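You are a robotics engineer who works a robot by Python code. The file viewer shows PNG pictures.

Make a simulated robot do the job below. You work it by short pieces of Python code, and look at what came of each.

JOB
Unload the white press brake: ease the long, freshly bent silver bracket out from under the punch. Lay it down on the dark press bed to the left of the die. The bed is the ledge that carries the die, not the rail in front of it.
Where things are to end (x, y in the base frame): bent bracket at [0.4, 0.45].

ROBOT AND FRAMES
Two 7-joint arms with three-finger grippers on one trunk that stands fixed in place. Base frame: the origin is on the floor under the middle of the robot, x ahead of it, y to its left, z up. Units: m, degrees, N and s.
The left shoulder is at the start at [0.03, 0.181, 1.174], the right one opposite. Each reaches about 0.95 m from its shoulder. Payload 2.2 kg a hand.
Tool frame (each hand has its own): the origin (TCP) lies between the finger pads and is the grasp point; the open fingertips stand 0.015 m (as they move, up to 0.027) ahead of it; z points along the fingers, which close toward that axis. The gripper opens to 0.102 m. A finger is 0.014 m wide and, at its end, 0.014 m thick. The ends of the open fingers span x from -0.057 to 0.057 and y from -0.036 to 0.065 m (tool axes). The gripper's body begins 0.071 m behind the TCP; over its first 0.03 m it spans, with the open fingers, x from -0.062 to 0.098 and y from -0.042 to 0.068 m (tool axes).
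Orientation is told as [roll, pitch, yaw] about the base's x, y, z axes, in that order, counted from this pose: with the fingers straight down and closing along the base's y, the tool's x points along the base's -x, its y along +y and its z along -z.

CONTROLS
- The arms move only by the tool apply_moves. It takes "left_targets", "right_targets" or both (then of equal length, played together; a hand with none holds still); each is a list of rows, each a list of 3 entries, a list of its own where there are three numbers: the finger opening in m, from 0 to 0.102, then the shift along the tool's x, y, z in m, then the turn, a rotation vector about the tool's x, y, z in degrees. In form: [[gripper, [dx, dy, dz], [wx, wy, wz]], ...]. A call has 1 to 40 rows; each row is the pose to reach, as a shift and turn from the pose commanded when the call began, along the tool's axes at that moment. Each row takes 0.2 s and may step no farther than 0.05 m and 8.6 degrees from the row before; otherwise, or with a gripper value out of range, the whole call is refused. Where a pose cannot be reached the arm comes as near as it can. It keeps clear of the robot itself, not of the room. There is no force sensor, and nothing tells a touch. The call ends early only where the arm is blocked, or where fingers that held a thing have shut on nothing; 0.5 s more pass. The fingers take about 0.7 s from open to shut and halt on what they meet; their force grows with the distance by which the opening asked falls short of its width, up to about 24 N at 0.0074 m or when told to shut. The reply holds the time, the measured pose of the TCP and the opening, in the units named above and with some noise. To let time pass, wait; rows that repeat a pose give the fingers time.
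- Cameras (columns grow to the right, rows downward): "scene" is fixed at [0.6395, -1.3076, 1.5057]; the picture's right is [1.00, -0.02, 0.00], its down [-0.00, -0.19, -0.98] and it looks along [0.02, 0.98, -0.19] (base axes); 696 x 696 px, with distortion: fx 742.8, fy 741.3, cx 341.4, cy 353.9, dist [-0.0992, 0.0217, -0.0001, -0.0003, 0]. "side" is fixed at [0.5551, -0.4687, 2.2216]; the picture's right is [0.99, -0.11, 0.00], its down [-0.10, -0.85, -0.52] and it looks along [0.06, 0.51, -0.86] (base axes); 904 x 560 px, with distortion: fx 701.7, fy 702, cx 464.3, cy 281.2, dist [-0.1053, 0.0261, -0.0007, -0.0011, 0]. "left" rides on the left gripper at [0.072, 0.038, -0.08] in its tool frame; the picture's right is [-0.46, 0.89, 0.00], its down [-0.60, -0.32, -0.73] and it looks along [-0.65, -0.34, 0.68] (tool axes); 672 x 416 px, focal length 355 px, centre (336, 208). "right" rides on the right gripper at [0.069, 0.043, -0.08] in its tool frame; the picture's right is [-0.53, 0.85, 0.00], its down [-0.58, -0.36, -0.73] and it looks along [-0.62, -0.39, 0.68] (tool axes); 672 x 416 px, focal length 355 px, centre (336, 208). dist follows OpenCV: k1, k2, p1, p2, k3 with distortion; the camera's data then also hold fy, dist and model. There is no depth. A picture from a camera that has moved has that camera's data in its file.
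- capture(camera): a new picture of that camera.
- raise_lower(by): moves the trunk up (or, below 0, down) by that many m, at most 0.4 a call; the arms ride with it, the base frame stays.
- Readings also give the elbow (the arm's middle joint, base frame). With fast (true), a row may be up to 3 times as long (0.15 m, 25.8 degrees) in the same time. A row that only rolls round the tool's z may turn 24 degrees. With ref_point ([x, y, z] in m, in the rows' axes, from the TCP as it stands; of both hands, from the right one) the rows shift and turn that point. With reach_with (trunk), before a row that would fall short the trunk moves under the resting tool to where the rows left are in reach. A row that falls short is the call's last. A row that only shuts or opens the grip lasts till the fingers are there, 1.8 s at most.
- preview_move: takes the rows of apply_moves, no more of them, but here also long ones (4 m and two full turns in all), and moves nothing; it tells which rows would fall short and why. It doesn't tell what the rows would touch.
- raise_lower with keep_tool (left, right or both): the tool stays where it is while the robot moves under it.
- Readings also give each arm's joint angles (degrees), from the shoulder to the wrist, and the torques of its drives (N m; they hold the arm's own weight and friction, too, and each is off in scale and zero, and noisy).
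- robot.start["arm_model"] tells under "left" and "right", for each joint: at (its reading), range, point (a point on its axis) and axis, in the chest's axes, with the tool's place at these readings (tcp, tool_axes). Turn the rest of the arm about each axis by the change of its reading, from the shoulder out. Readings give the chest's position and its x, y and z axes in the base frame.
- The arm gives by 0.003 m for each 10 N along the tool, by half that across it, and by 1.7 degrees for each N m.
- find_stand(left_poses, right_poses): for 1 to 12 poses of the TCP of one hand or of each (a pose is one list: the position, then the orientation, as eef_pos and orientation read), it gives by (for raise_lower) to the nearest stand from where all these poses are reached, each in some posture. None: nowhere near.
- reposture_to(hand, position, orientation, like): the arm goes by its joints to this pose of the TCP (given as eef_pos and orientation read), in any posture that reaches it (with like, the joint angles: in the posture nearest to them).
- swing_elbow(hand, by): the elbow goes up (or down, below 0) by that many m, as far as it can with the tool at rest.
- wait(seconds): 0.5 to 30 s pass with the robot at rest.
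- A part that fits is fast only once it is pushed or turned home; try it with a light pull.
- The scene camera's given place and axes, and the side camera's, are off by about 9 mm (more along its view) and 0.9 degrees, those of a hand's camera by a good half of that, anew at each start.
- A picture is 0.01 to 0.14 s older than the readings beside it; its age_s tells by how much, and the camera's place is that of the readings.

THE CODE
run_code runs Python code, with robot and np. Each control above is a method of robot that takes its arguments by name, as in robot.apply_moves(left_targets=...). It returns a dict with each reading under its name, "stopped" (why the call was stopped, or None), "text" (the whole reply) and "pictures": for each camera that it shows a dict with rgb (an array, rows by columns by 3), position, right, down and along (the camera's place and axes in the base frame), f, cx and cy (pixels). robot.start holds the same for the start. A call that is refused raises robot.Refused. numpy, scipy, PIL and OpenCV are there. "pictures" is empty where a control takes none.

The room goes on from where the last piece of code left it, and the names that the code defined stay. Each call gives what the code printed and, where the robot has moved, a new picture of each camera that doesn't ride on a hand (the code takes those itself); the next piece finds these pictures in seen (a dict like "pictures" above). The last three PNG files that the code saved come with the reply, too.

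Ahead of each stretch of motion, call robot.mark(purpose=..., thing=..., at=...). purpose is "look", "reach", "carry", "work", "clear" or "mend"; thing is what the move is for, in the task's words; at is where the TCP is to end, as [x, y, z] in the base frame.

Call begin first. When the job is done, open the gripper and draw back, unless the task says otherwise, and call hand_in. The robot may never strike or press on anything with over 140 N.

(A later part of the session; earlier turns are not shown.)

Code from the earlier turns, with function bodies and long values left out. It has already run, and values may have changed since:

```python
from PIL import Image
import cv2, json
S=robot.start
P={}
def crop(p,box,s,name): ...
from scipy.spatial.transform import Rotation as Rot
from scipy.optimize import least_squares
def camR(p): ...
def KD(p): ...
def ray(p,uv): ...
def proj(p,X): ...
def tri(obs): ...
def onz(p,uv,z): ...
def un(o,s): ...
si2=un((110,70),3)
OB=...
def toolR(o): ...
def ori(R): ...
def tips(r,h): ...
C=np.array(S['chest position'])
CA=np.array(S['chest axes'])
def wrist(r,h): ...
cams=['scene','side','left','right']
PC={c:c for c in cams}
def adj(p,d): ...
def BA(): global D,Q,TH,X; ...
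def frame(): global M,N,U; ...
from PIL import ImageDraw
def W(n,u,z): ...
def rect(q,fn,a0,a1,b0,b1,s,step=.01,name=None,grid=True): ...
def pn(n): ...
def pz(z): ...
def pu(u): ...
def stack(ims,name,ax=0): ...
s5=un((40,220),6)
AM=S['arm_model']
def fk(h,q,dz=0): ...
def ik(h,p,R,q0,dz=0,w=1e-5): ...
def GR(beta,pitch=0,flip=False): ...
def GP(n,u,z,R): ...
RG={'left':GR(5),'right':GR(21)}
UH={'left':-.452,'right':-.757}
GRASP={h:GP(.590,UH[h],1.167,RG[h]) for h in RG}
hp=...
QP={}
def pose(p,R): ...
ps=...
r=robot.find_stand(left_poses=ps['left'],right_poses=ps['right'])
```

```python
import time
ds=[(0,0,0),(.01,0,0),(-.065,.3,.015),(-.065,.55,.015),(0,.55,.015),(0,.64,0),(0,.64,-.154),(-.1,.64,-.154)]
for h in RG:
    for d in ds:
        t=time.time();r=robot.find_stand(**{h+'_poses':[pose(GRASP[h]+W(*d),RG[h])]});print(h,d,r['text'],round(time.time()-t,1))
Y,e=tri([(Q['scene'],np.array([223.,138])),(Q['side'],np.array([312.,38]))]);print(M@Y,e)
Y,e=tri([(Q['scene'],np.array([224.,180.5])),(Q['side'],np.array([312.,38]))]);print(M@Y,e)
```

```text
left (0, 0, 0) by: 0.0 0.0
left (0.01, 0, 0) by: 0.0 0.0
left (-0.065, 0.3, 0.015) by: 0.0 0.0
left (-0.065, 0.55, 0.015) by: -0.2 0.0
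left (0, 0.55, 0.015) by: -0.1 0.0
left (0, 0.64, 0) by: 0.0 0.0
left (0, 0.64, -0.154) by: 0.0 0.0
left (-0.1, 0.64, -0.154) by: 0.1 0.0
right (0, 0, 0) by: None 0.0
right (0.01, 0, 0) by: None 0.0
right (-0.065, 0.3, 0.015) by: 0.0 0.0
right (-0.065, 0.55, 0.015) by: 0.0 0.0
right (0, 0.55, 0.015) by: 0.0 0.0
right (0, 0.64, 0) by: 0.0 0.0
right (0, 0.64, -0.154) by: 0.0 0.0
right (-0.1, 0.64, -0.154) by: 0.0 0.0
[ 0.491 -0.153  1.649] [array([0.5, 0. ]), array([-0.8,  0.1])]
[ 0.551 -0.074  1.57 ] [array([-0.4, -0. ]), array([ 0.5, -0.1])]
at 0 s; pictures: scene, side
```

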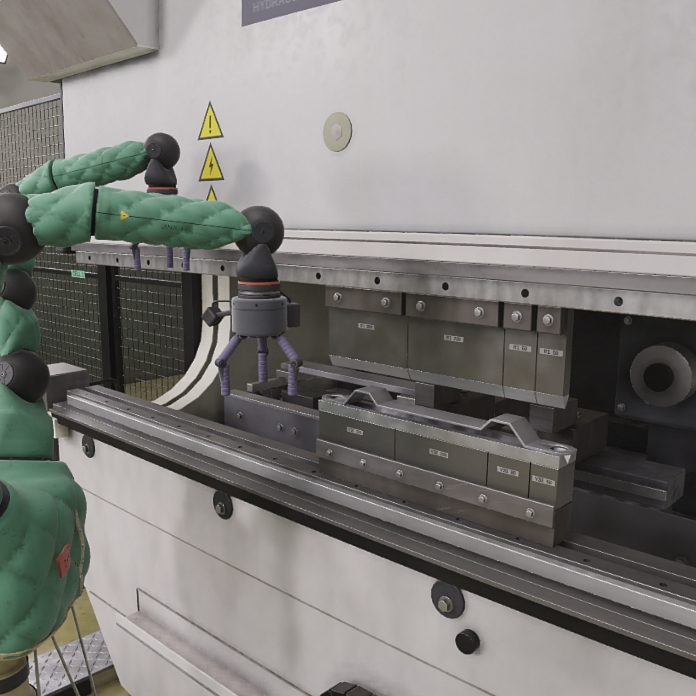

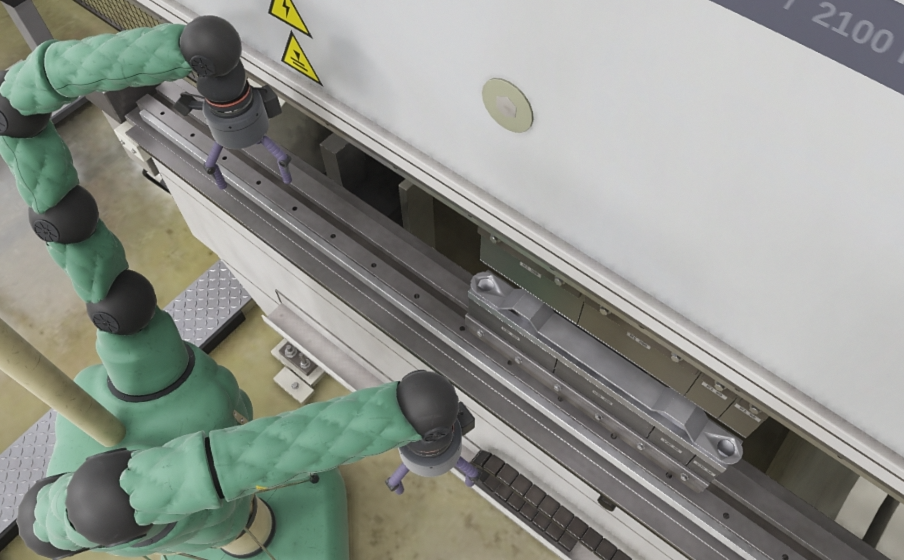

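```python
def fs(h,p,R): return robot.find_stand(**{h+'_poses':[pose(p,R)]})['by']
for b in [15,20,25,30,35,40,45]:
    R=GR(b);print(b,[fs('right',GP(.59,-.757+du,1.167,R),R) for du in [0,.005,.01,.02,.03,.05]])
for b in [-10,0,10,20]:
  R=GR(b);print('beta',b)
  for n in [.525,.545,.565,.59]:
    print(n,[[int(fs('left',GP(n,u,z,R),R)==0) for u in [-.2,-.15,-.1,-.05,0,.05,.1,.15,.19]] for z in [1.28,1.18,1.08,.98]])
def rows_for(p0,R0_,lst):
    return [[float(g),[float(x) for x in R0_.T@(p-p0)],[float(x) for x in Rot.from_matrix(R0_.T@R).as_rotvec(degrees=True)]] for g,p,R in lst]
h='right';q0=np.array(S[h+'_joint angles']);lst=[]
for t in np.linspace(0,1,21)[1:]:
    a,b,_=fk(h,q0+(QP[h][1]-q0)*t);lst.append((.03,a,b))
for d in [.06,.03,.01,0,-.01]: lst.append((.03,GRASP[h]-d*RG[h][:,2],RG[h]))
for d in ds[2:]: lst.append((.03,GRASP[h]+W(*d),RG[h]))
print(robot.preview_move(right_targets=rows_for(np.array(S[h+'_eef_pos']),toolR(S[h+'_orientation']),lst))['text'])
```

```text
15 [None, None, None, None, None, 0.0]
20 [None, None, None, None, 0.0, 0.0]
25 [None, None, None, 0.0, 0.0, 0.0]
30 [None, 0.0, 0.0, 0.0, 0.0, 0.0]
35 [0.0, 0.0, 0.0, 0.0, 0.0, 0.0]
40 [0.0, 0.0, 0.0, 0.0, 0.0, 0.0]
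45 [0.0, 0.0, 0.0, 0.0, 0.0, 0.0]
beta -10
0.525 [[1, 1, 1, 1, 1, 0, 0, 0, 0], [1, 1, 1, 1, 0, 0, 0, 0, 0], [1, 1, 1, 1, 1, 0, 0, 0, 0], [1, 1, 1, 1, 1, 1, 1, 1, 1]]
0.545 [[1, 1, 1, 1, 1, 0, 0, 0, 0], [1, 1, 1, 1, 1, 0, 0, 0, 0], [1, 1, 1, 1, 1, 0, 0, 0, 0], [1, 1, 1, 1, 1, 1, 1, 1, 1]]
0.565 [[1, 1, 1, 1, 1, 1, 0, 0, 0], [1, 1, 1, 1, 1, 0, 0, 0, 0], [1, 1, 1, 1, 1, 1, 0, 0, 0], [1, 1, 1, 1, 1, 1, 1, 1, 1]]
0.59 [[1, 1, 1, 1, 1, 1, 1, 1, 1], [1, 1, 1, 1, 1, 1, 0, 0, 0], [1, 1, 1, 1, 1, 1, 1, 1, 1], [1, 1, 1, 1, 1, 1, 1, 1, 1]]
beta 0
0.525 [[1, 1, 1, 1, 0, 0, 0, 0, 0], [1, 1, 1, 0, 0, 0, 0, 0, 0], [1, 1, 1, 1, 0, 0, 0, 0, 0], [1, 1, 1, 1, 1, 1, 1, 1, 1]]
0.545 [[1, 1, 1, 1, 1, 0, 0, 0, 0], [1, 1, 1, 1, 0, 0, 0, 0, 0], [1, 1, 1, 1, 0, 0, 0, 0, 0], [1, 1, 1, 1, 1, 1, 1, 1, 1]]
0.565 [[1, 1, 1, 1, 1, 0, 0, 0, 1], [1, 1, 1, 1, 0, 0, 0, 0, 0], [1, 1, 1, 1, 1, 0, 0, 0, 0], [1, 1, 1, 1, 1, 1, 1, 1, 1]]
0.59 [[1, 1, 1, 1, 1, 1, 1, 1, 1], [1, 1, 1, 1, 1, 0, 0, 0, 1], [1, 1, 1, 1, 1, 1, 1, 1, 1], [1, 1, 1, 1, 1, 1, 1, 1, 1]]
beta 10
0.525 [[1, 1, 1, 0, 0, 0, 0, 0, 0], [1, 1, 0, 0, 0, 0, 0, 0, 0], [1, 1, 1, 0, 0, 0, 0, 0, 0], [1, 1, 1, 1, 1, 1, 1, 1, 1]]
0.545 [[1, 1, 1, 1, 0, 0, 0, 0, 1], [1, 1, 1, 0, 0, 0, 0, 0, 0], [1, 1, 1, 1, 0, 0, 0, 0, 1], [1, 1, 1, 1, 1, 1, 1, 1, 1]]
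0.565 [[1, 1, 1, 1, 1, 0, 0, 1, 1], [1, 1, 1, 0, 0, 0, 0, 0, 1], [1, 1, 1, 1, 0, 0, 0, 1, 1], [1, 1, 1, 1, 1, 1, 1, 1, 1]]
0.59 [[1, 1, 1, 1, 1, 1, 1, 1, 1], [1, 1, 1, 1, 0, 0, 0, 1, 1], [1, 1, 1, 1, 1, 1, 1, 1, 1], [1, 1, 1, 1, 1, 1, 1, 1, 1]]
beta 20
0.525 [[1, 1, 1, 0, 0, 0, 0, 1, 1], [1, 1, 0, 0, 0, 0, 0, 0, 1], [1, 1, 1, 0, 0, 0, 0, 0, 1], [1, 1, 1, 1, 1, 1, 1, 1, 1]]
0.545 [[1, 1, 1, 0, 0, 0, 0, 1, 1], [1, 1, 0, 0, 0, 0, 0, 0, 1], [1, 1, 1, 0, 0, 0, 0, 1, 1], [1, 1, 1, 1, 1, 1, 1, 1, 1]]
0.565 [[1, 1, 1, 1, 1, 1, 1, 1, 1], [1, 1, 1, 0, 0, 0, 0, 1, 1], [1, 1, 1, 1, 0, 0, 1, 1, 1], [1, 1, 1, 1, 1, 1, 1, 1, 1]]
0.59 [[1, 1, 1, 1, 1, 1, 1, 1, 1], [1, 1, 1, 1, 1, 1, 1, 1, 1], [1, 1, 1, 1, 1, 1, 1, 1, 1], [1, 1, 1, 1, 1, 1, 1, 1, 1]]
every row is in reach
at 0 s; pictures: scene, side
```

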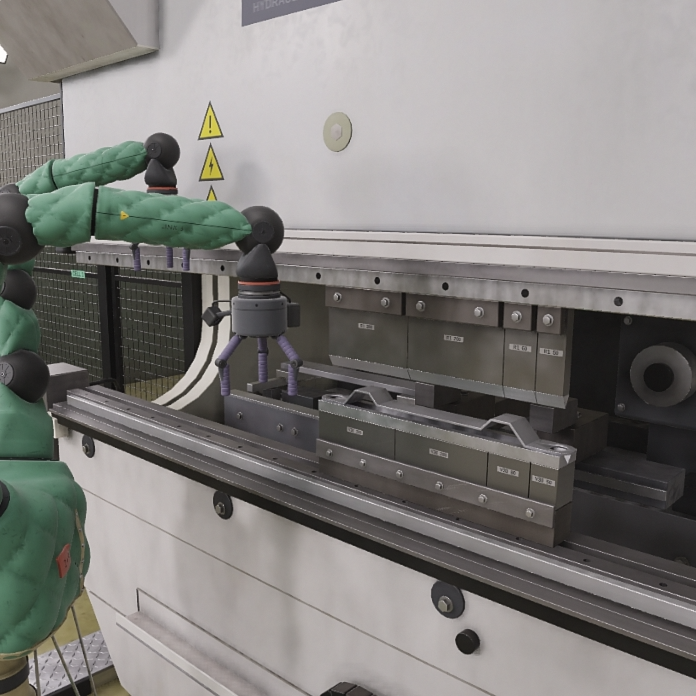

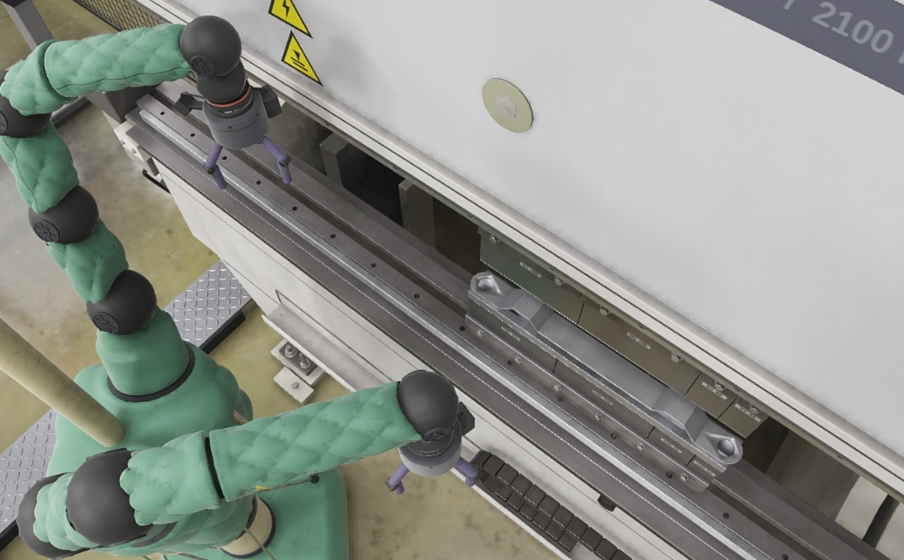

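```python
def jpath(h,q1,n):
    q0=np.array(S[h+'_joint angles']);out=[]
    off=np.array(S[h+'_eef_pos'])-fk(h,q0)[0]
    for t in np.linspace(0,1,n+1)[1:]:
        a,b,_=fk(h,q0+(q1-q0)*t);out.append((.03,a+off*(1-t),b))
    return out
def prev(L,st=S):
    return robot.preview_move(**{h+'_targets':rows_for(np.array(st[h+'_eef_pos']),toolR(st[h+'_orientation']),L[h]) for h in L})
for dn in [0,-.03,-.065,-.09]:
    L={}
    for h in RG:
        L[h]=jpath(h,QP[h][1],20)+[(.03,GRASP[h],RG[h])]+[(.03,GRASP[h]+W(*d),RG[h]) for d in [(0,0,.015),(dn,.05,.015),(dn,.2,.015),(dn,.3,.015),(dn,.4,.015),(dn,.45,.015),(dn,.5,.015),(dn,.55,.015),(dn,.6,0),(0,.64,-.1),(0,.64,-.154),(-.06,.64,-.154),(-.12,.64,-.13)]]
    r=prev(L);print(dn,r['text'])
print(r.keys())
```

```text
0 every row is in reach
-0.03 every row is in reach
-0.065 every row is in reach
-0.09 left hand would fall short: row 30, 31, 32, 33, 34 (row 30: the arm would meet the robot's body; short by 0.048 m and 0.0 degrees; another posture of the arm reaches the last pose; with reach_with the robot looks for a place from which the rows are in reach)
dict_keys(['stopped', 'text', 'left hand would fall short', 'pictures'])
at 0 s; pictures: scene, side
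```

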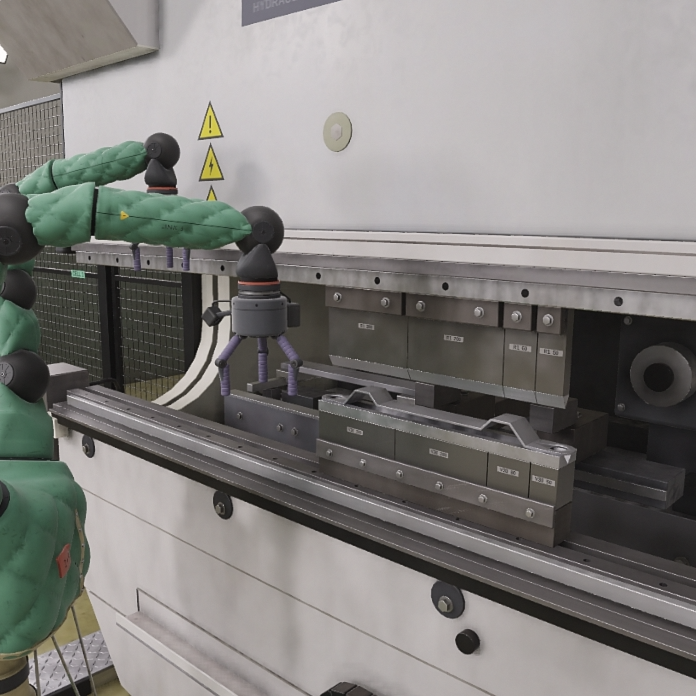

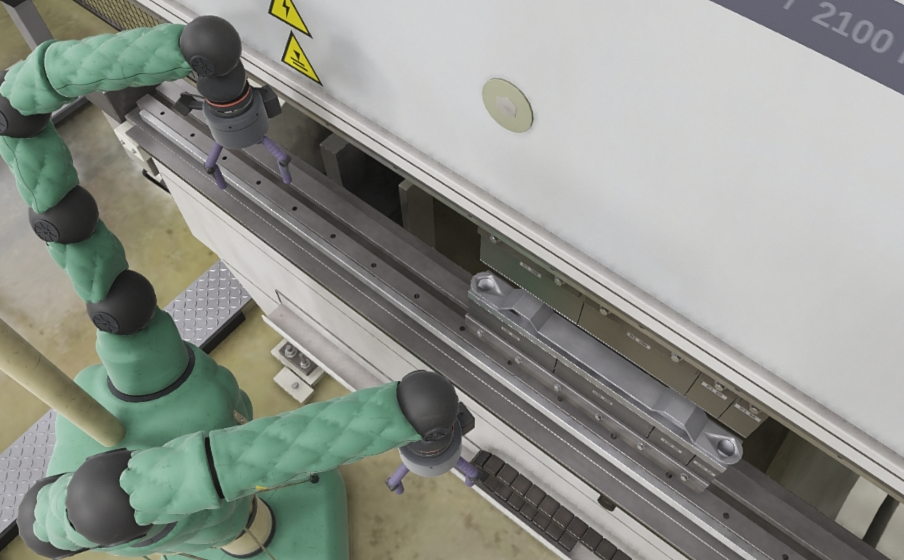

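```python
from scipy.spatial.transform import Slerp
PRE={h:GRASP[h]-.075*RG[h][:,2]+[0,0,.002] for h in RG}
def tail(h,dn=-.05): return [(.028,GRASP[h],RG[h])]+[(.028,GRASP[h]+W(*d),RG[h]) for d in [(dn,.05,.015),(dn,.3,.015),(dn,.45,.015),(dn,.57,.015),(0,.64,-.1),(0,.64,-.154),(-.1,.64,-.154)]]
def steps(h,l,st=S):
    p=np.array(st[h+'_eef_pos']);R=toolR(st[h+'_orientation']);o=[]
    for g,a,b in l:
        o.append((np.linalg.norm(a-p),np.degrees(Rot.from_matrix(R.T@b).magnitude())));p,R=a,b
    return np.max(o,0)
def ease(n,k=3):
    v=np.minimum(1,np.minimum(np.arange(1,n+1),np.arange(n,0,-1))/k);return np.cumsum(v)/v.sum()
def appr(h,mode,n=28):
    p0=np.array(S[h+'_eef_pos']);R_=toolR(S[h+'_orientation']);q0=np.array(S[h+'_joint angles']);q1=QP[h][1]
    c=PRE[h]-(.19 if h=='left' else .14)*RG[h][:,2];out=[]
    sl=Slerp([0,1],Rot.from_matrix([R_,RG[h]]))
    for t in ease(n):
        p=(1-t)**2*p0+2*t*(1-t)*c+t*t*PRE[h];s=min(1,t/.97)
        R=sl(s).as_matrix() if mode=='slerp' else Rot.from_matrix(fk(h,q0+(q1-q0)*s)[1]).as_matrix()
        out.append((.028 if t>.2 else .1,p,R))
    return out
for mode in ['slerp','joint']:
    for h in RG:
        l=appr(h,mode);print(mode,h,steps(h,l),prev({h:l+tail(h)})['text'])
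        q=np.array(S[h+'_joint angles'])
        for i,(g,p,R) in enumerate(l):
            q,e=ik(h,p,R,q,w=1e-4)
            if i%3==0:print('   ',M@p,M@R[:,2],((p+hp@R.T)@N).max().round(3),q.round(0),round(e,4))
```

```text
slerp left [0.034 5.757] left hand would fall short: row 20, 21, 22, 23, 24, 25, 26, 27, 28, 29, 30, 31, 32, 33, 34, 35, 36 (row 20: joint 3, 7 at its end (1 is at the shoulder); short by 0.014 m and 6.0 degrees; another posture of the arm reaches the last pose; with reach_with the robot looks for a place from which the rows are in reach)
    [ 0.416 -0.047  1.394] [ 0.008 -0.022 -1.   ] 0.467 [-15. -12.  -0.  96. -19.  99.  13.] 0.0
    [ 0.398 -0.122  1.35 ] [ 0.095 -0.198 -0.976] 0.441 [-20. -14.   5. 103. -19.  80.  32.] 0.0
    [ 0.387 -0.197  1.306] [ 0.225 -0.364 -0.904] 0.427 [-26. -15.  11. 110. -26.  59.  56.] 0.0001
    [ 0.382 -0.263  1.268] [ 0.377 -0.481 -0.791] 0.43 [-30. -14.  21. 112. -46.  42.  89.] 0.0001
    [ 0.386 -0.318  1.236] [ 0.537 -0.54  -0.648] 0.438 [-34. -15.  38. 106. -76.  39. 132.] 0.0002
    [ 0.397 -0.363  1.21 ] [ 0.691 -0.535 -0.487] 0.449 [-36. -12.  53.  95. -98.  47. 166.] 0.0001
    [ 0.416 -0.399  1.191] [ 0.824 -0.466 -0.322] 0.463 [ -36.  -22.   95.   54. -100.   56.  172.] 0.0031
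    [ 0.443 -0.424  1.178] [ 0.925 -0.339 -0.169] 0.481 [-36.  -1.  95.  29. -96.  67. 172.] 0.0399
    [ 0.478 -0.44   1.17 ] [ 0.985 -0.167 -0.042] 0.503 [-33.  18.  95.   2. -97.  75. 172.] 0.0632
    [ 0.505 -0.445  1.169] [ 0.996 -0.087  0.   ] 0.525 [-31.  19.  92.   2. -98.  74. 172.] 0.0791
slerp right [0.016 5.342] every row is in reach
    [ 0.267 -0.523  1.244] [ 0.004 -0.022 -1.   ] 0.319 [-11.  16.  18.  68. -21.  82.  14.] 0.0
    [ 0.291 -0.554  1.229] [ 0.062 -0.202 -0.977] 0.336 [-12.  16.  20.  69. -29.  71.   8.] 0.0
    [ 0.318 -0.586  1.214] [ 0.157 -0.381 -0.911] 0.359 [-12.  15.  23.  71. -39.  58.   5.] 0.0
    [ 0.346 -0.615  1.202] [ 0.277 -0.523 -0.806] 0.392 [-11.  15.  27.  73. -51.  44.   4.] 0.0
    [ 0.374 -0.641  1.191] [ 0.414 -0.616 -0.67 ] 0.425 [ -9.  14.  33.  72. -68.  31.   8.] 0.0001
    [ 0.403 -0.665  1.183] [ 0.555 -0.653 -0.514] 0.456 [ -6.  11.  46.  63. -92.  19.  19.] 0.0002
    [ 0.432 -0.686  1.176] [ 0.691 -0.632 -0.351] 0.483 [  -2.    7.   72.   34. -116.    8.   29.] 0.0003
    [ 0.461 -0.703  1.172] [ 0.811 -0.553 -0.192] 0.507 [  2.  17.  86.   2. -92.  -8.  -7.] 0.0019
    [ 0.491 -0.718  1.169] [ 0.905 -0.423 -0.05 ] 0.529 [  5.  31.  73.   2. -78. -23. -32.] 0.0001
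    [ 0.511 -0.727  1.169] [ 0.934 -0.358  0.   ] 0.545 [  6.  40.  63.   2. -80. -28. -34.] 0.0
joint left [0.034 6.935] left hand would fall short: row 16, 17, 18, 19, 20, 21, 22, 23, 24, 25, 26, 27, 28, 29, 30, 31, 32, 33, 34 (row 16: joint 3, 5 at its end (1 is at the shoulder); short by 0.003 m and 2.0 degrees; another posture of the arm reaches the last pose; with reach_with the robot looks for a place from which the rows are in reach)
    [ 0.416 -0.047  1.394] [ 0.003 -0.037 -0.999] 0.469 [-14. -12.  -0.  96. -19.  99.  11.] 0.0
    [ 0.398 -0.122  1.35 ] [-0.007 -0.332 -0.943] 0.452 [-14. -16.   4. 105.  -9.  76.  12.] 0.0
    [ 0.387 -0.197  1.306] [-0.03  -0.618 -0.785] 0.436 [-10. -19.  11. 114.   6.  49.   7.] 0.0001
    [ 0.382 -0.263  1.268] [ 0.004 -0.822 -0.569] 0.436 [ -8. -21.  23. 118.  38.  25. -14.] 0.0003
    [ 0.386 -0.318  1.236] [ 0.133 -0.925 -0.357] 0.432 [-10. -44.  71.  95.  86.  15. -46.] 0.0004
    [ 0.397 -0.363  1.21 ] [ 0.349 -0.916 -0.2  ] 0.451 [ -15.  -51.   95.   81.  164.   17. -107.] 0.0043
    [ 0.416 -0.399  1.191] [ 0.604 -0.788 -0.118] 0.472 [-12. -37.  95.  74. 164.  30. -99.] 0.0566
    [ 0.443 -0.424  1.178] [ 0.832 -0.549 -0.084] 0.49 [ -8. -26.  95.  65. 164.  38. -95.] 0.1149
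    [ 0.478 -0.44   1.17 ] [ 0.973 -0.227 -0.037] 0.507 [ -4. -14.  95.  55. 164.  49. -99.] 0.1734
    [ 0.505 -0.445  1.169] [ 0.996 -0.087 -0.   ] 0.525 [  -2.   -5.   95.   47.  164.   56. -105.] 0.1923
joint right [0.016 5.599] every row is in reach
    [ 0.267 -0.523  1.244] [ 0.015 -0.018 -1.   ] 0.319 [-11.  16.  18.  68. -20.  81.  14.] 0.0
    [ 0.291 -0.554  1.229] [ 0.133 -0.156 -0.979] 0.331 [-10.  15.  20.  70. -24.  68.   7.] 0.0
    [ 0.318 -0.586  1.214] [ 0.263 -0.299 -0.917] 0.355 [ -9.  14.  23.  72. -30.  54.  -1.] 0.0
    [ 0.346 -0.615  1.202] [ 0.391 -0.417 -0.821] 0.391 [ -8.  13.  26.  74. -37.  38.  -7.] 0.0
    [ 0.374 -0.641  1.191] [ 0.516 -0.501 -0.695] 0.424 [ -5.  14.  30.  74. -48.  24.  -9.] 0.0
    [ 0.403 -0.665  1.183] [ 0.636 -0.542 -0.549] 0.454 [ -3.  12.  41.  65. -65.  11.  -7.] 0.0002
    [ 0.432 -0.686  1.176] [ 0.746 -0.539 -0.391] 0.482 [ -0.  10.  62.  43. -76.  -0.  -9.] 0.0002
    [ 0.461 -0.703  1.172] [ 0.841 -0.492 -0.228] 0.506 [  3.  16.  72.  22. -78. -12. -21.] 0.0001
    [ 0.491 -0.718  1.169] [ 0.912 -0.404 -0.065] 0.529 [  5.  30.  69.   8. -78. -24. -32.] 0.0
    [ 0.511 -0.727  1.169] [ 0.934 -0.358 -0.   ] 0.545 [  6.  39.  62.   4. -79. -29. -35.] 0.0
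at 0 s; pictures: scene, side
```

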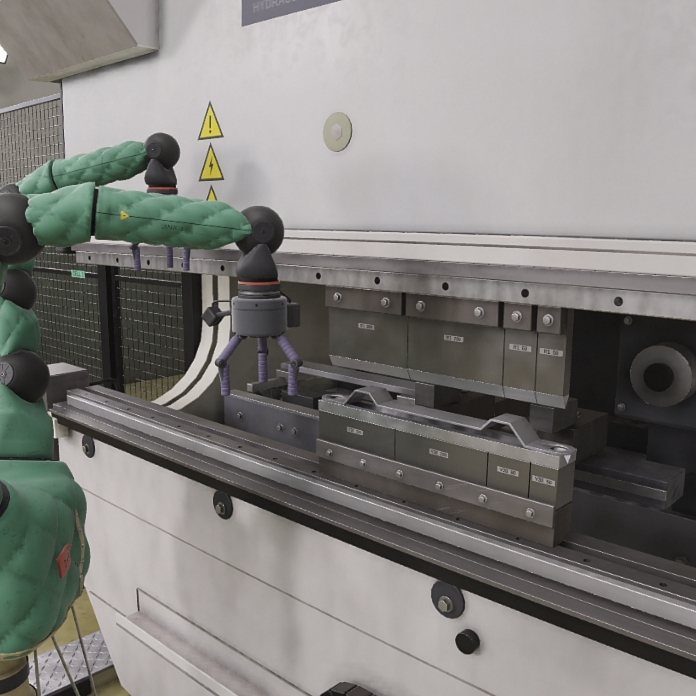

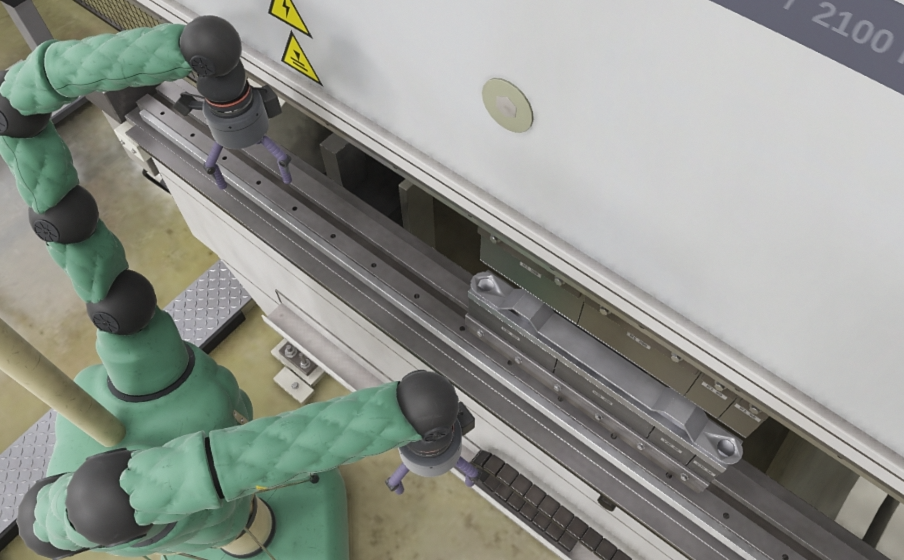

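```python
hp2=np.array([[0,.04,-.02],[.035,-.02,-.02],[-.035,-.02,-.02],[0,.028,.027],[.025,-.018,.027],[-.025,-.018,.027],[.098,.068,-.08],[-.062,0,-.09]])
def optpath(h,seed,n=30):
    q0=np.array(S[h+'_joint angles']);q1,e=ik(h,PRE[h],RG[h],np.array(seed,float))
    def qq(x,t): return q0+(q1-q0)*t+x[:7]*4*t*(1-t)+x[7:]*8*t*(1-t)*(1-2*t)
    T=np.linspace(0,1,15)
    def f(x):
        qs=np.array([qq(x,t) for t in T]);F=[fk(h,q) for q in qs];ps=np.array([a[0] for a in F])
        nn=np.array([((a[0]+hp2@a[1].T)@N).max() for a in F])
        lim=np.where(ps[:,2]>1.23,.485,.545)
        return np.r_[np.diff(ps,axis=0).ravel()*1.0,np.diff(qs,axis=0).ravel()*.0035,2*np.maximum(0,nn-lim),.5*np.maximum(0,PRE[h]@U-ps@U)]
    x=least_squares(f,np.zeros(14),x_scale=10).x
    a0,b0,_=fk(h,q0);off=np.array(S[h+'_eef_pos'])-a0;out=[];qs=[]
    for t in ease(n):
        a,b,_=fk(h,qq(x,t));out.append((.028 if t>.1 else .1,a+off*(1-t),Rot.from_matrix(b).as_matrix()));qs.append(qq(x,t))
    out[-1]=(.028,PRE[h],RG[h])
    return out,qs
AP={}
for h,seed in [('left',[-28,40,40,60,65,-85,38]),('right',[5,50,22,45,-60,-32,-55])]:
    l,qs=optpath(h,seed);AP[h]=l
    print(h,steps(h,l),prev({h:l+tail(h)})['text'])
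    for (g,p,R),q in list(zip(l,qs))[1::2]: print('   ',M@p,M@R[:,2],((p+hp2@R.T)@N).max().round(3),M@(p-.2285*R[:,2]),q.round(0))
    for ax in np.r_[np.eye(3),-np.eye(3)]:
        l2=[(g,p,Rot.from_rotvec(ax*np.radians(2)*np.sin(np.pi*(i+1)/len(l))).as_matrix()@R) for i,(g,p,R) in enumerate(l)]
        print(ax,prev({h:l2+tail(h)})['text'][:60])
print(prev({h:AP[h]+tail(h) for h in AP})['text'])
```

```text
left [0.025 7.654] every row is in reach
    [ 0.423 -0.057  1.39 ] [-0.003 -0.089 -0.996] 0.468 [ 0.424 -0.036  1.618] [-13. -12.   0.  95. -17.  96.  12.]
    [ 0.43  -0.1    1.371] [-0.008 -0.259 -0.966] 0.478 [ 0.432 -0.041  1.592] [-10. -13.   3.  97. -11.  84.  14.]
    [ 0.433 -0.148  1.354] [-0.009 -0.415 -0.91 ] 0.484 [ 0.435 -0.053  1.562] [ -9. -14.   7.  99.  -5.  72.  16.]
    [ 0.434 -0.196  1.338] [-0.003 -0.551 -0.835] 0.487 [ 0.434 -0.07   1.528] [ -9. -14.  10. 102.   1.  59.  18.]
    [ 0.433 -0.243  1.322] [ 0.018 -0.664 -0.748] 0.487 [ 0.429 -0.091  1.493] [ -9. -14.  14. 104.   7.  46.  20.]
    [ 0.433 -0.286  1.306] [ 0.06  -0.75  -0.659] 0.486 [ 0.419 -0.115  1.456] [-11. -13.  19. 105.  13.  32.  22.]
    [ 0.436 -0.325  1.289] [ 0.128 -0.808 -0.575] 0.484 [ 0.406 -0.141  1.42 ] [-13. -11.  23. 106.  19.  19.  24.]
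    [ 0.441 -0.359  1.27 ] [ 0.224 -0.836 -0.501] 0.481 [ 0.39  -0.168  1.385] [-15.  -8.  27. 106.  25.   5.  26.]
    [ 0.451 -0.388  1.251] [ 0.344 -0.831 -0.437] 0.483 [ 0.372 -0.198  1.351] [-17.  -5.  31. 104.  31.  -9.  28.]
    [ 0.464 -0.411  1.233] [ 0.482 -0.791 -0.377] 0.499 [ 0.353 -0.23   1.319] [-20.  -0.  34. 101.  37. -23.  30.]
    [ 0.478 -0.428  1.216] [ 0.629 -0.711 -0.314] 0.516 [ 0.335 -0.266  1.287] [-23.   5.  37.  97.  43. -37.  32.]
    [ 0.493 -0.44   1.201] [ 0.772 -0.589 -0.238] 0.531 [ 0.316 -0.306  1.256] [-25.  12.  40.  91.  49. -52.  35.]
    [ 0.504 -0.447  1.189] [ 0.894 -0.422 -0.148] 0.541 [ 0.299 -0.35   1.223] [-27.  21.  42.  82.  55. -66.  37.]
    [ 0.507 -0.447  1.176] [ 0.977 -0.209 -0.049] 0.54 [ 0.284 -0.399  1.188] [-29.  30.  43.  71.  62. -80.  39.]
    [ 0.505 -0.445  1.169] [ 0.996 -0.087  0.   ] 0.534 [ 0.278 -0.425  1.169] [-30.  36.  43.  65.  65. -88.  41.]
[1. 0. 0.] every row is in reach
[0. 1. 0.] every row is in reach
[0. 0. 1.] every row is in reach
[-1. -0. -0.] every row is in reach
[-0. -1. -0.] every row is in reach
[-0. -0. -1.] every row is in reach
right [0.015 5.386] every row is in reach
    [ 0.276 -0.529  1.242] [ 0.039 -0.045 -0.998] 0.318 [ 0.267 -0.518  1.47 ] [-11.  16.  18.  68. -21.  79.  12.]
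    [ 0.298 -0.548  1.235] [ 0.115 -0.132 -0.985] 0.338 [ 0.272 -0.518  1.46 ] [-11.  16.  19.  68. -23.  72.   6.]
    [ 0.32  -0.568  1.228] [ 0.191 -0.212 -0.958] 0.356 [ 0.277 -0.52   1.447] [-11.  17.  20.  68. -26.  64.   1.]
    [ 0.342 -0.588  1.222] [ 0.266 -0.285 -0.921] 0.373 [ 0.281 -0.523  1.432] [-10.  18.  21.  68. -28.  56.  -5.]
    [ 0.363 -0.607  1.215] [ 0.341 -0.348 -0.873] 0.389 [ 0.285 -0.527  1.415] [-10.  18.  22.  68. -31.  49. -10.]
    [ 0.383 -0.625  1.209] [ 0.415 -0.402 -0.816] 0.413 [ 0.289 -0.533  1.395] [ -9.  20.  23.  68. -33.  40. -16.]
    [ 0.404 -0.643  1.202] [ 0.49  -0.445 -0.75 ] 0.436 [ 0.292 -0.541  1.374] [ -7.  21.  24.  67. -36.  32. -21.]
    [ 0.423 -0.659  1.196] [ 0.564 -0.475 -0.675] 0.458 [ 0.294 -0.55   1.351] [ -6.  23.  25.  66. -38.  24. -26.]
    [ 0.442 -0.674  1.191] [ 0.637 -0.494 -0.592] 0.479 [ 0.296 -0.561  1.326] [ -5.  25.  26.  65. -41.  15. -32.]
    [ 0.459 -0.688  1.186] [ 0.707 -0.499 -0.501] 0.497 [ 0.298 -0.574  1.301] [ -3.  27.  26.  63. -44.   6. -37.]
    [ 0.475 -0.7    1.182] [ 0.773 -0.492 -0.401] 0.514 [ 0.299 -0.587  1.274] [ -1.  30.  27.  61. -46.  -2. -43.]
    [ 0.489 -0.71   1.178] [ 0.832 -0.471 -0.294] 0.527 [ 0.299 -0.602  1.245] [  1.  34.  28.  58. -49. -11. -48.]
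    [ 0.5   -0.718  1.174] [ 0.882 -0.436 -0.181] 0.537 [ 0.299 -0.619  1.216] [  3.  37.  28.  55. -52. -20. -54.]
    [ 0.508 -0.724  1.171] [ 0.92  -0.388 -0.061] 0.543 [ 0.298 -0.636  1.185] [  5.  42.  28.  51. -55. -30. -59.]
    [ 0.511 -0.727  1.169] [ 0.934 -0.358  0.   ] 0.545 [ 0.297 -0.645  1.169] [  6.  44.  28.  48. -56. -34. -62.]
[1. 0. 0.] every row is in reach
[0. 1. 0.] every row is in reach
[0. 0. 1.] every row is in reach
[-1. -0. -0.] every row is in reach
[-0. -1. -0.] every row is in reach
[-0. -0. -1.] every row is in reach
every row is in reach
at 0 s; pictures: scene, side
```

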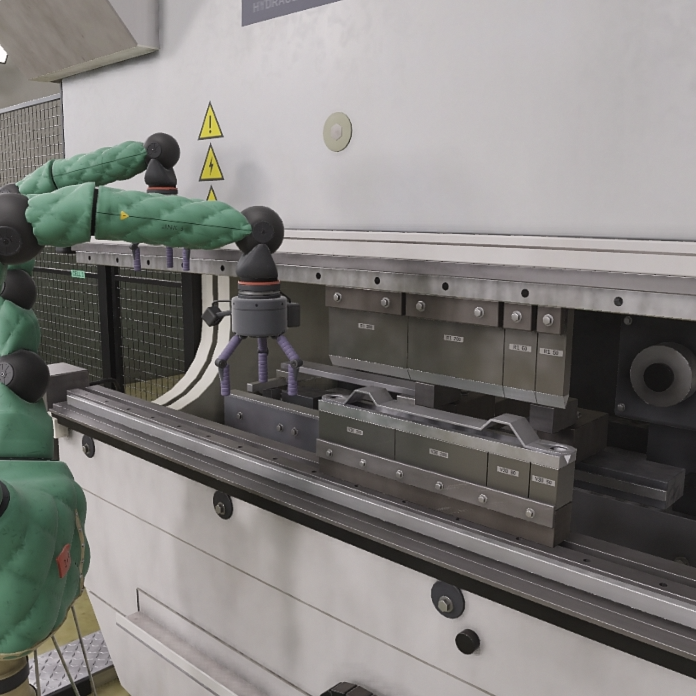

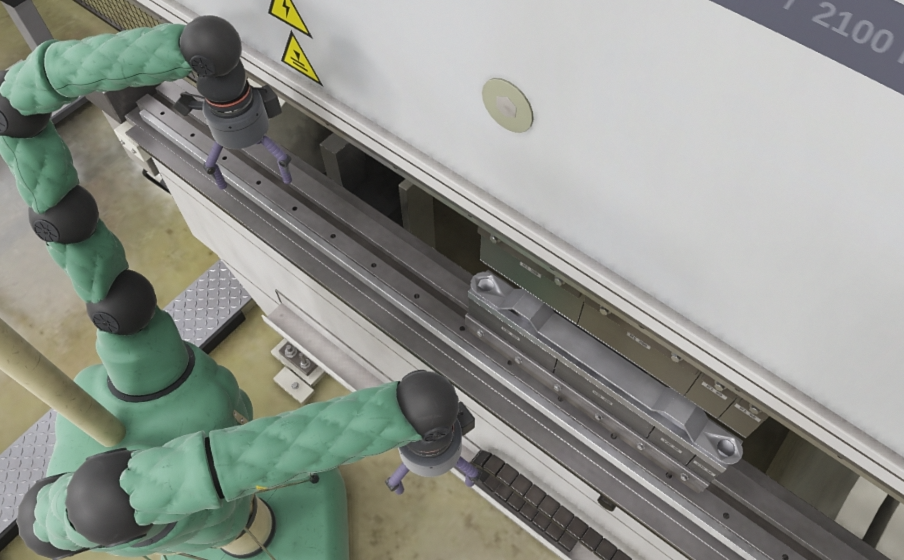

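```python
CMD={h:(np.array(S[h+'_eef_pos']),toolR(S[h+'_orientation'])) for h in RG}
def mk(L): return {h+'_targets':rows_for(*CMD[h],L[h]) for h in L}
def show(r):
    print(r['text'])
    for h in RG:
        R=toolR(r[h+'_orientation'])
        print(h,'nuz',np.round(M@r[h+'_eef_pos'],4).tolist(),'cmd',np.round(M@CMD[h][0],4).tolist(),'rot err nuz',M@Rot.from_matrix(R@CMD[h][1].T).as_rotvec(degrees=True))
def go(L):
    global last
    r=robot.apply_moves(**mk(L));last=r
    if r['stopped'] is None:
        for h in L: CMD[h]=(L[h][-1][1].copy(),L[h][-1][2].copy())
    print('stopped',r['stopped']);show(r);return r
def cap(c,n=1):
    ps=[robot.capture(camera=c)['pictures'][c] for i in range(n)];p=dict(ps[0])
    p['rgb']=np.mean([x['rgb'] for x in ps],0).round().astype(np.uint8)
    for k in ['position','right','down','along']: p[k]=np.mean([x[k] for x in ps],0)
    return p
robot.mark(purpose='reach',thing='bent bracket',at=[float(x) for x in GRASP['left']])
r=go(AP)
for h in RG:
    P[h+'1']=cap(h,3);PC[h+'1']=h;crop(P[h+'1'],(0,0,672,416),2,h+'1.png')
```

```text
stopped None
time: 7.6
left_eef_pos: [0.6694, 0.0419, 1.1711]
left_orientation: [-89.9, -0.2, 130.0]
left_gripper_width: 0.0255
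left_joint angles: [-30.3, 34.8, 42.2, 66.8, 65.2, -88.2, 41.0]
left_joint torques: [-7.37, -21.35, -15.48, -7.12, -1.19, -1.02, 0.01]
left_elbow: [0.2857, 0.0948, 1.3736]
right_eef_pos: [0.8745, -0.1542, 1.1716]
right_orientation: [-90.2, 0.2, 114.0]
right_gripper_width: 0.0256
right_joint angles: [5.4, 41.1, 31.7, 46.7, -56.0, -34.3, -61.9]
right_joint torques: [-9.0, -26.04, -16.04, -9.24, 0.5, -1.24, -0.13]
right_elbow: [0.3415, -0.2641, 1.3148]
left joints allow a turn about the tool's z of: [210.0, -140.0]
right joints allow a turn about the tool's z of: [240.0, -140.0]
trunk travel left (down, up): [-0.258, 0.282]
chest position: [0.0054, -0.0006, 1.172]
chest axes: [[1.0, 0.0, -0.004], [0.0, 1.0, 0.001], [0.004, -0.001, 1.0]]
left nuz [0.5033, -0.4433, 1.1711] cmd [0.5053, -0.4446, 1.169] rot err nuz [0.208 0.082 0.049]
right nuz [0.51, -0.727, 1.1716] cmd [0.5106, -0.7265, 1.169] rot err nuz [-0.258 -0.115  0.05 ]
at 8 s; pictures: scene, side, left1.png, right1.png
```

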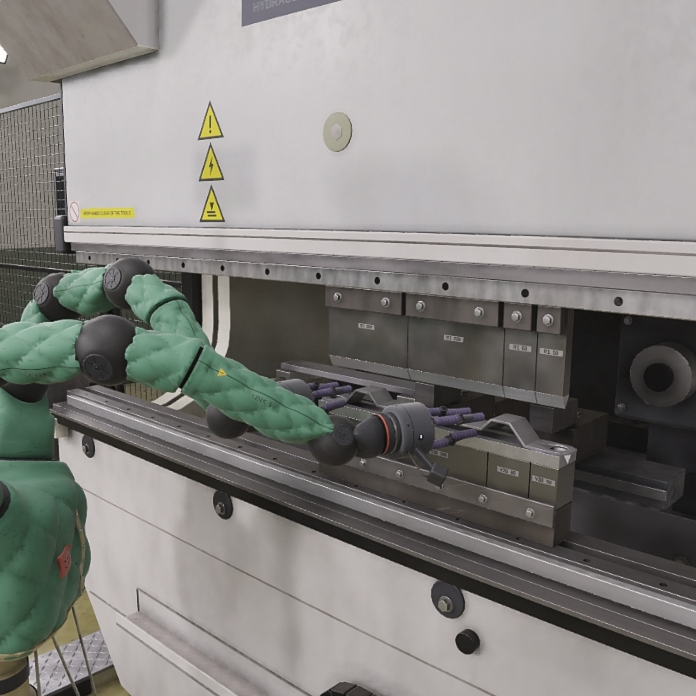

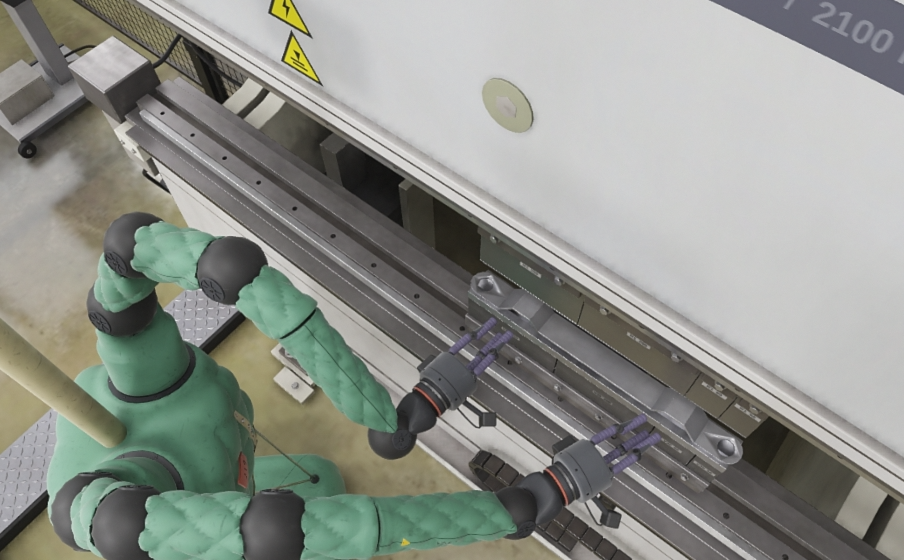

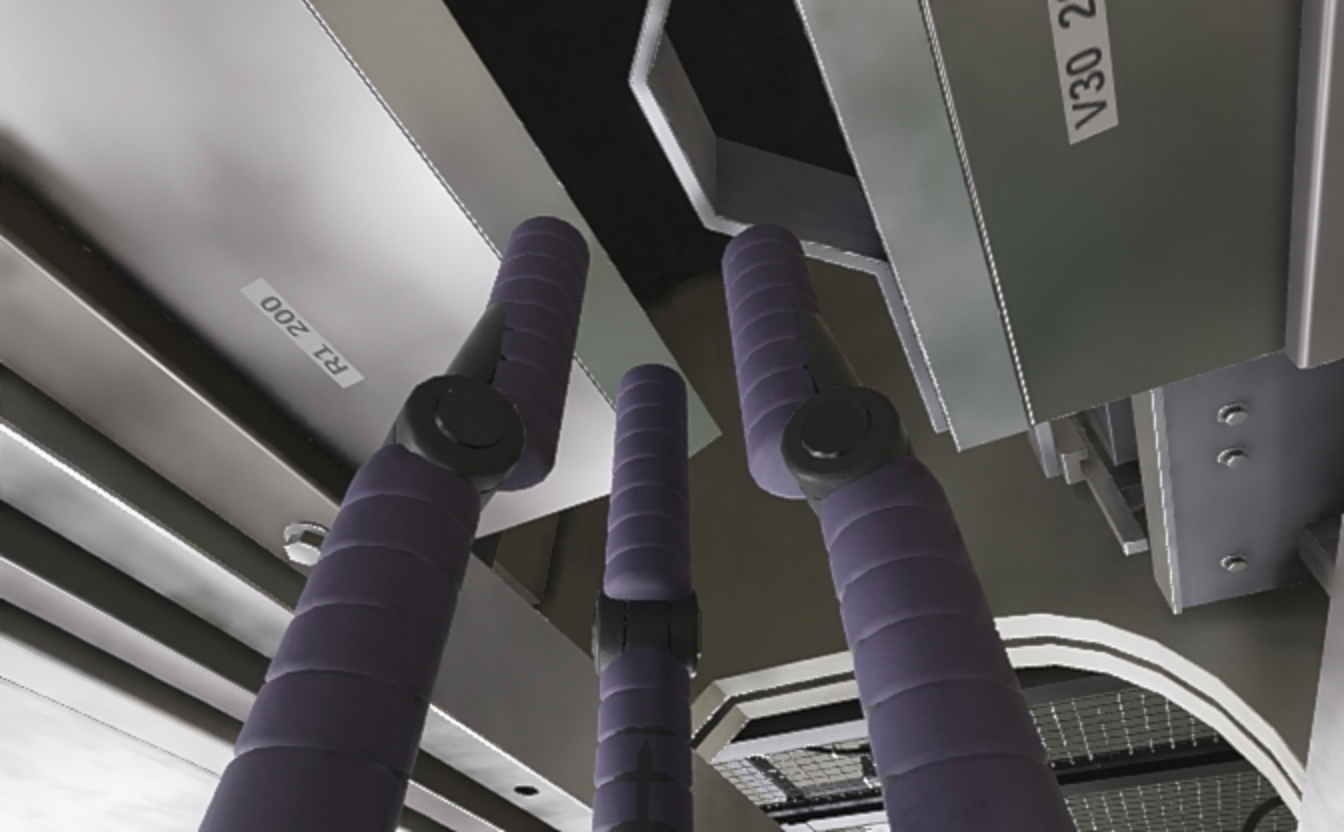

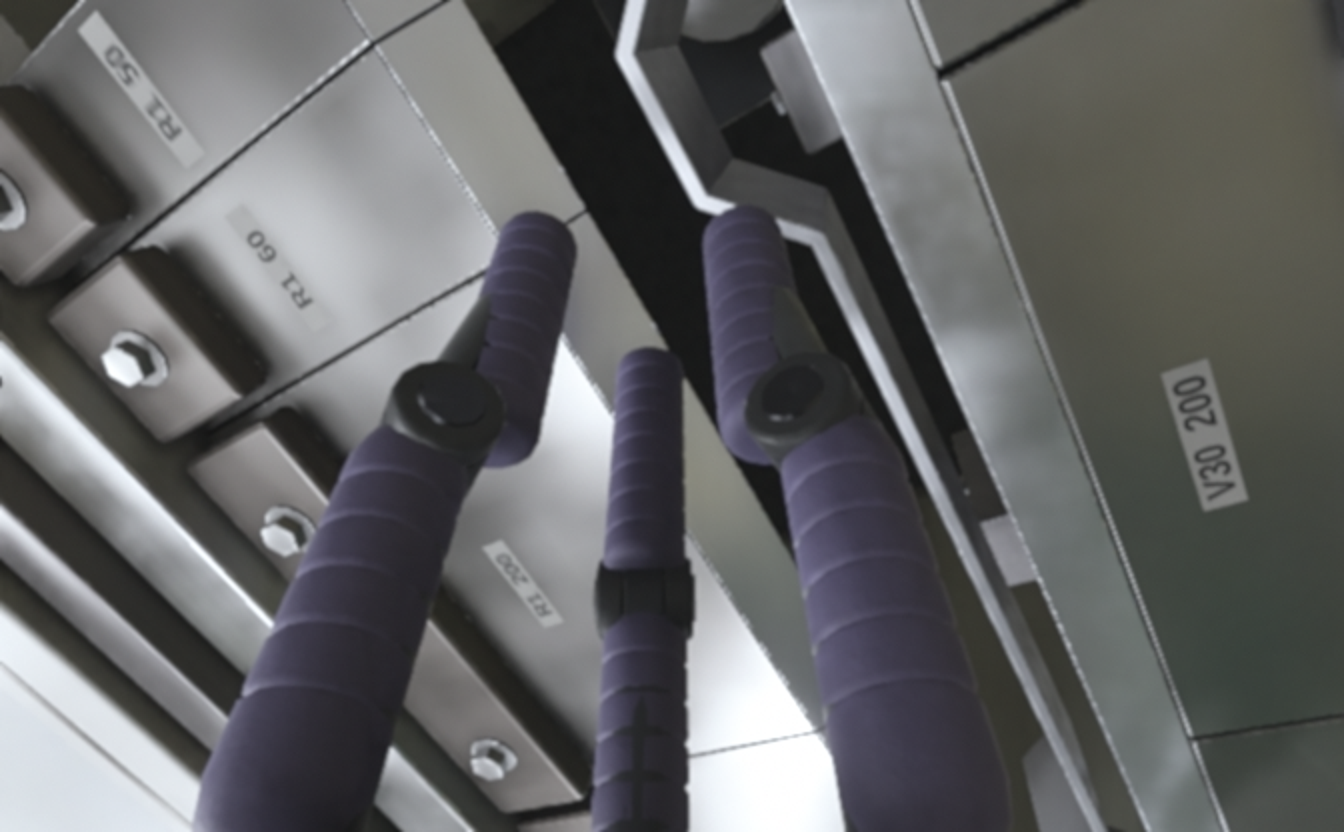

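```python
S1=last;x2=un((0,0),2)
for k,c,uv in [('f3','left1',(637,80)),('f2','left1',(711,222)),('f1','left1',(880,268)),('dieLf','left1',(962,450)),('f7','right1',(625,56)),('f6','right1',(703,202)),('f5','right1',(815,238))]:
    OB[k][c]=x2(*uv)
    for q in [P[c],adj(P[c],D[PC[c]])]:
        o,d=ray(q,x2(*uv));n0=.570 if k=='dieLf' else .5752
        print(k,np.round(M@(o+d*(n0-o@N)/(d@N)),4).tolist(),end=' ')
    print()
def fing(r,h,zt=.026,w=None):
    w=(r[h+'_gripper_width'] if w is None else w)/2+.007;R=toolR(r[h+'_orientation']);o=[]
    a=np.linspace(0,2*np.pi,40)
    for c in [(0,w),(w*.866,-w/2),(-w*.866,-w/2)]:
        for z in [zt,zt-.02,zt-.04]:
            o.append(np.array(r[h+'_eef_pos'])+np.c_[c[0]+.007*np.cos(a),c[1]+.007*np.sin(a),np.full(40,z)]@R.T)
    return o
def over(q,curves,box,s,name=None):
    im=Image.fromarray(q['rgb']).crop(box);im=im.resize((im.width*s,im.height*s),Image.BICUBIC);d=ImageDraw.Draw(im)
    for c in curves:
        uv=(proj(q,c)-box[:2]+.5)*s-.5;d.line([tuple(x) for x in uv],fill='lime')
    if name: im.save(name)
    return im
stack([over(adj(P[h+'1'],D[h]),fing(S1,h),(220,80,440,320),4) for h in RG],'a.png',1)
sd=adj(cap('side',4),D['side']);scn=adj(cap('scene',4),D['scene'])
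over(sd,fing(S1,'left')[::3]+fing(S1,'right')[::3],(420,280,720,540),4,'b.png')
over(scn,fing(S1,'left')[::3]+fing(S1,'right')[::3],(290,360,550,500),6,'c.png')
```

```text
f3 [0.5752, -0.4714, 1.1662] f3 [0.5752, -0.4692, 1.1652] 
f2 [0.5752, -0.4353, 1.1664] f2 [0.5752, -0.4345, 1.1651] 
f1 [0.5752, -0.4052, 1.1342] f1 [0.5752, -0.4057, 1.1341] 
dieLf [0.57, -0.338, 1.1304] dieLf [0.57, -0.3416, 1.1303] 
f7 [0.5752, -0.7782, 1.1664] f7 [0.5752, -0.7773, 1.1659] 
f6 [0.5752, -0.7436, 1.1664] f6 [0.5752, -0.7423, 1.1657] 
f5 [0.5752, -0.7244, 1.1475] f5 [0.5752, -0.723, 1.1465]
at 8 s; pictures: a.png, b.png, c.png
```

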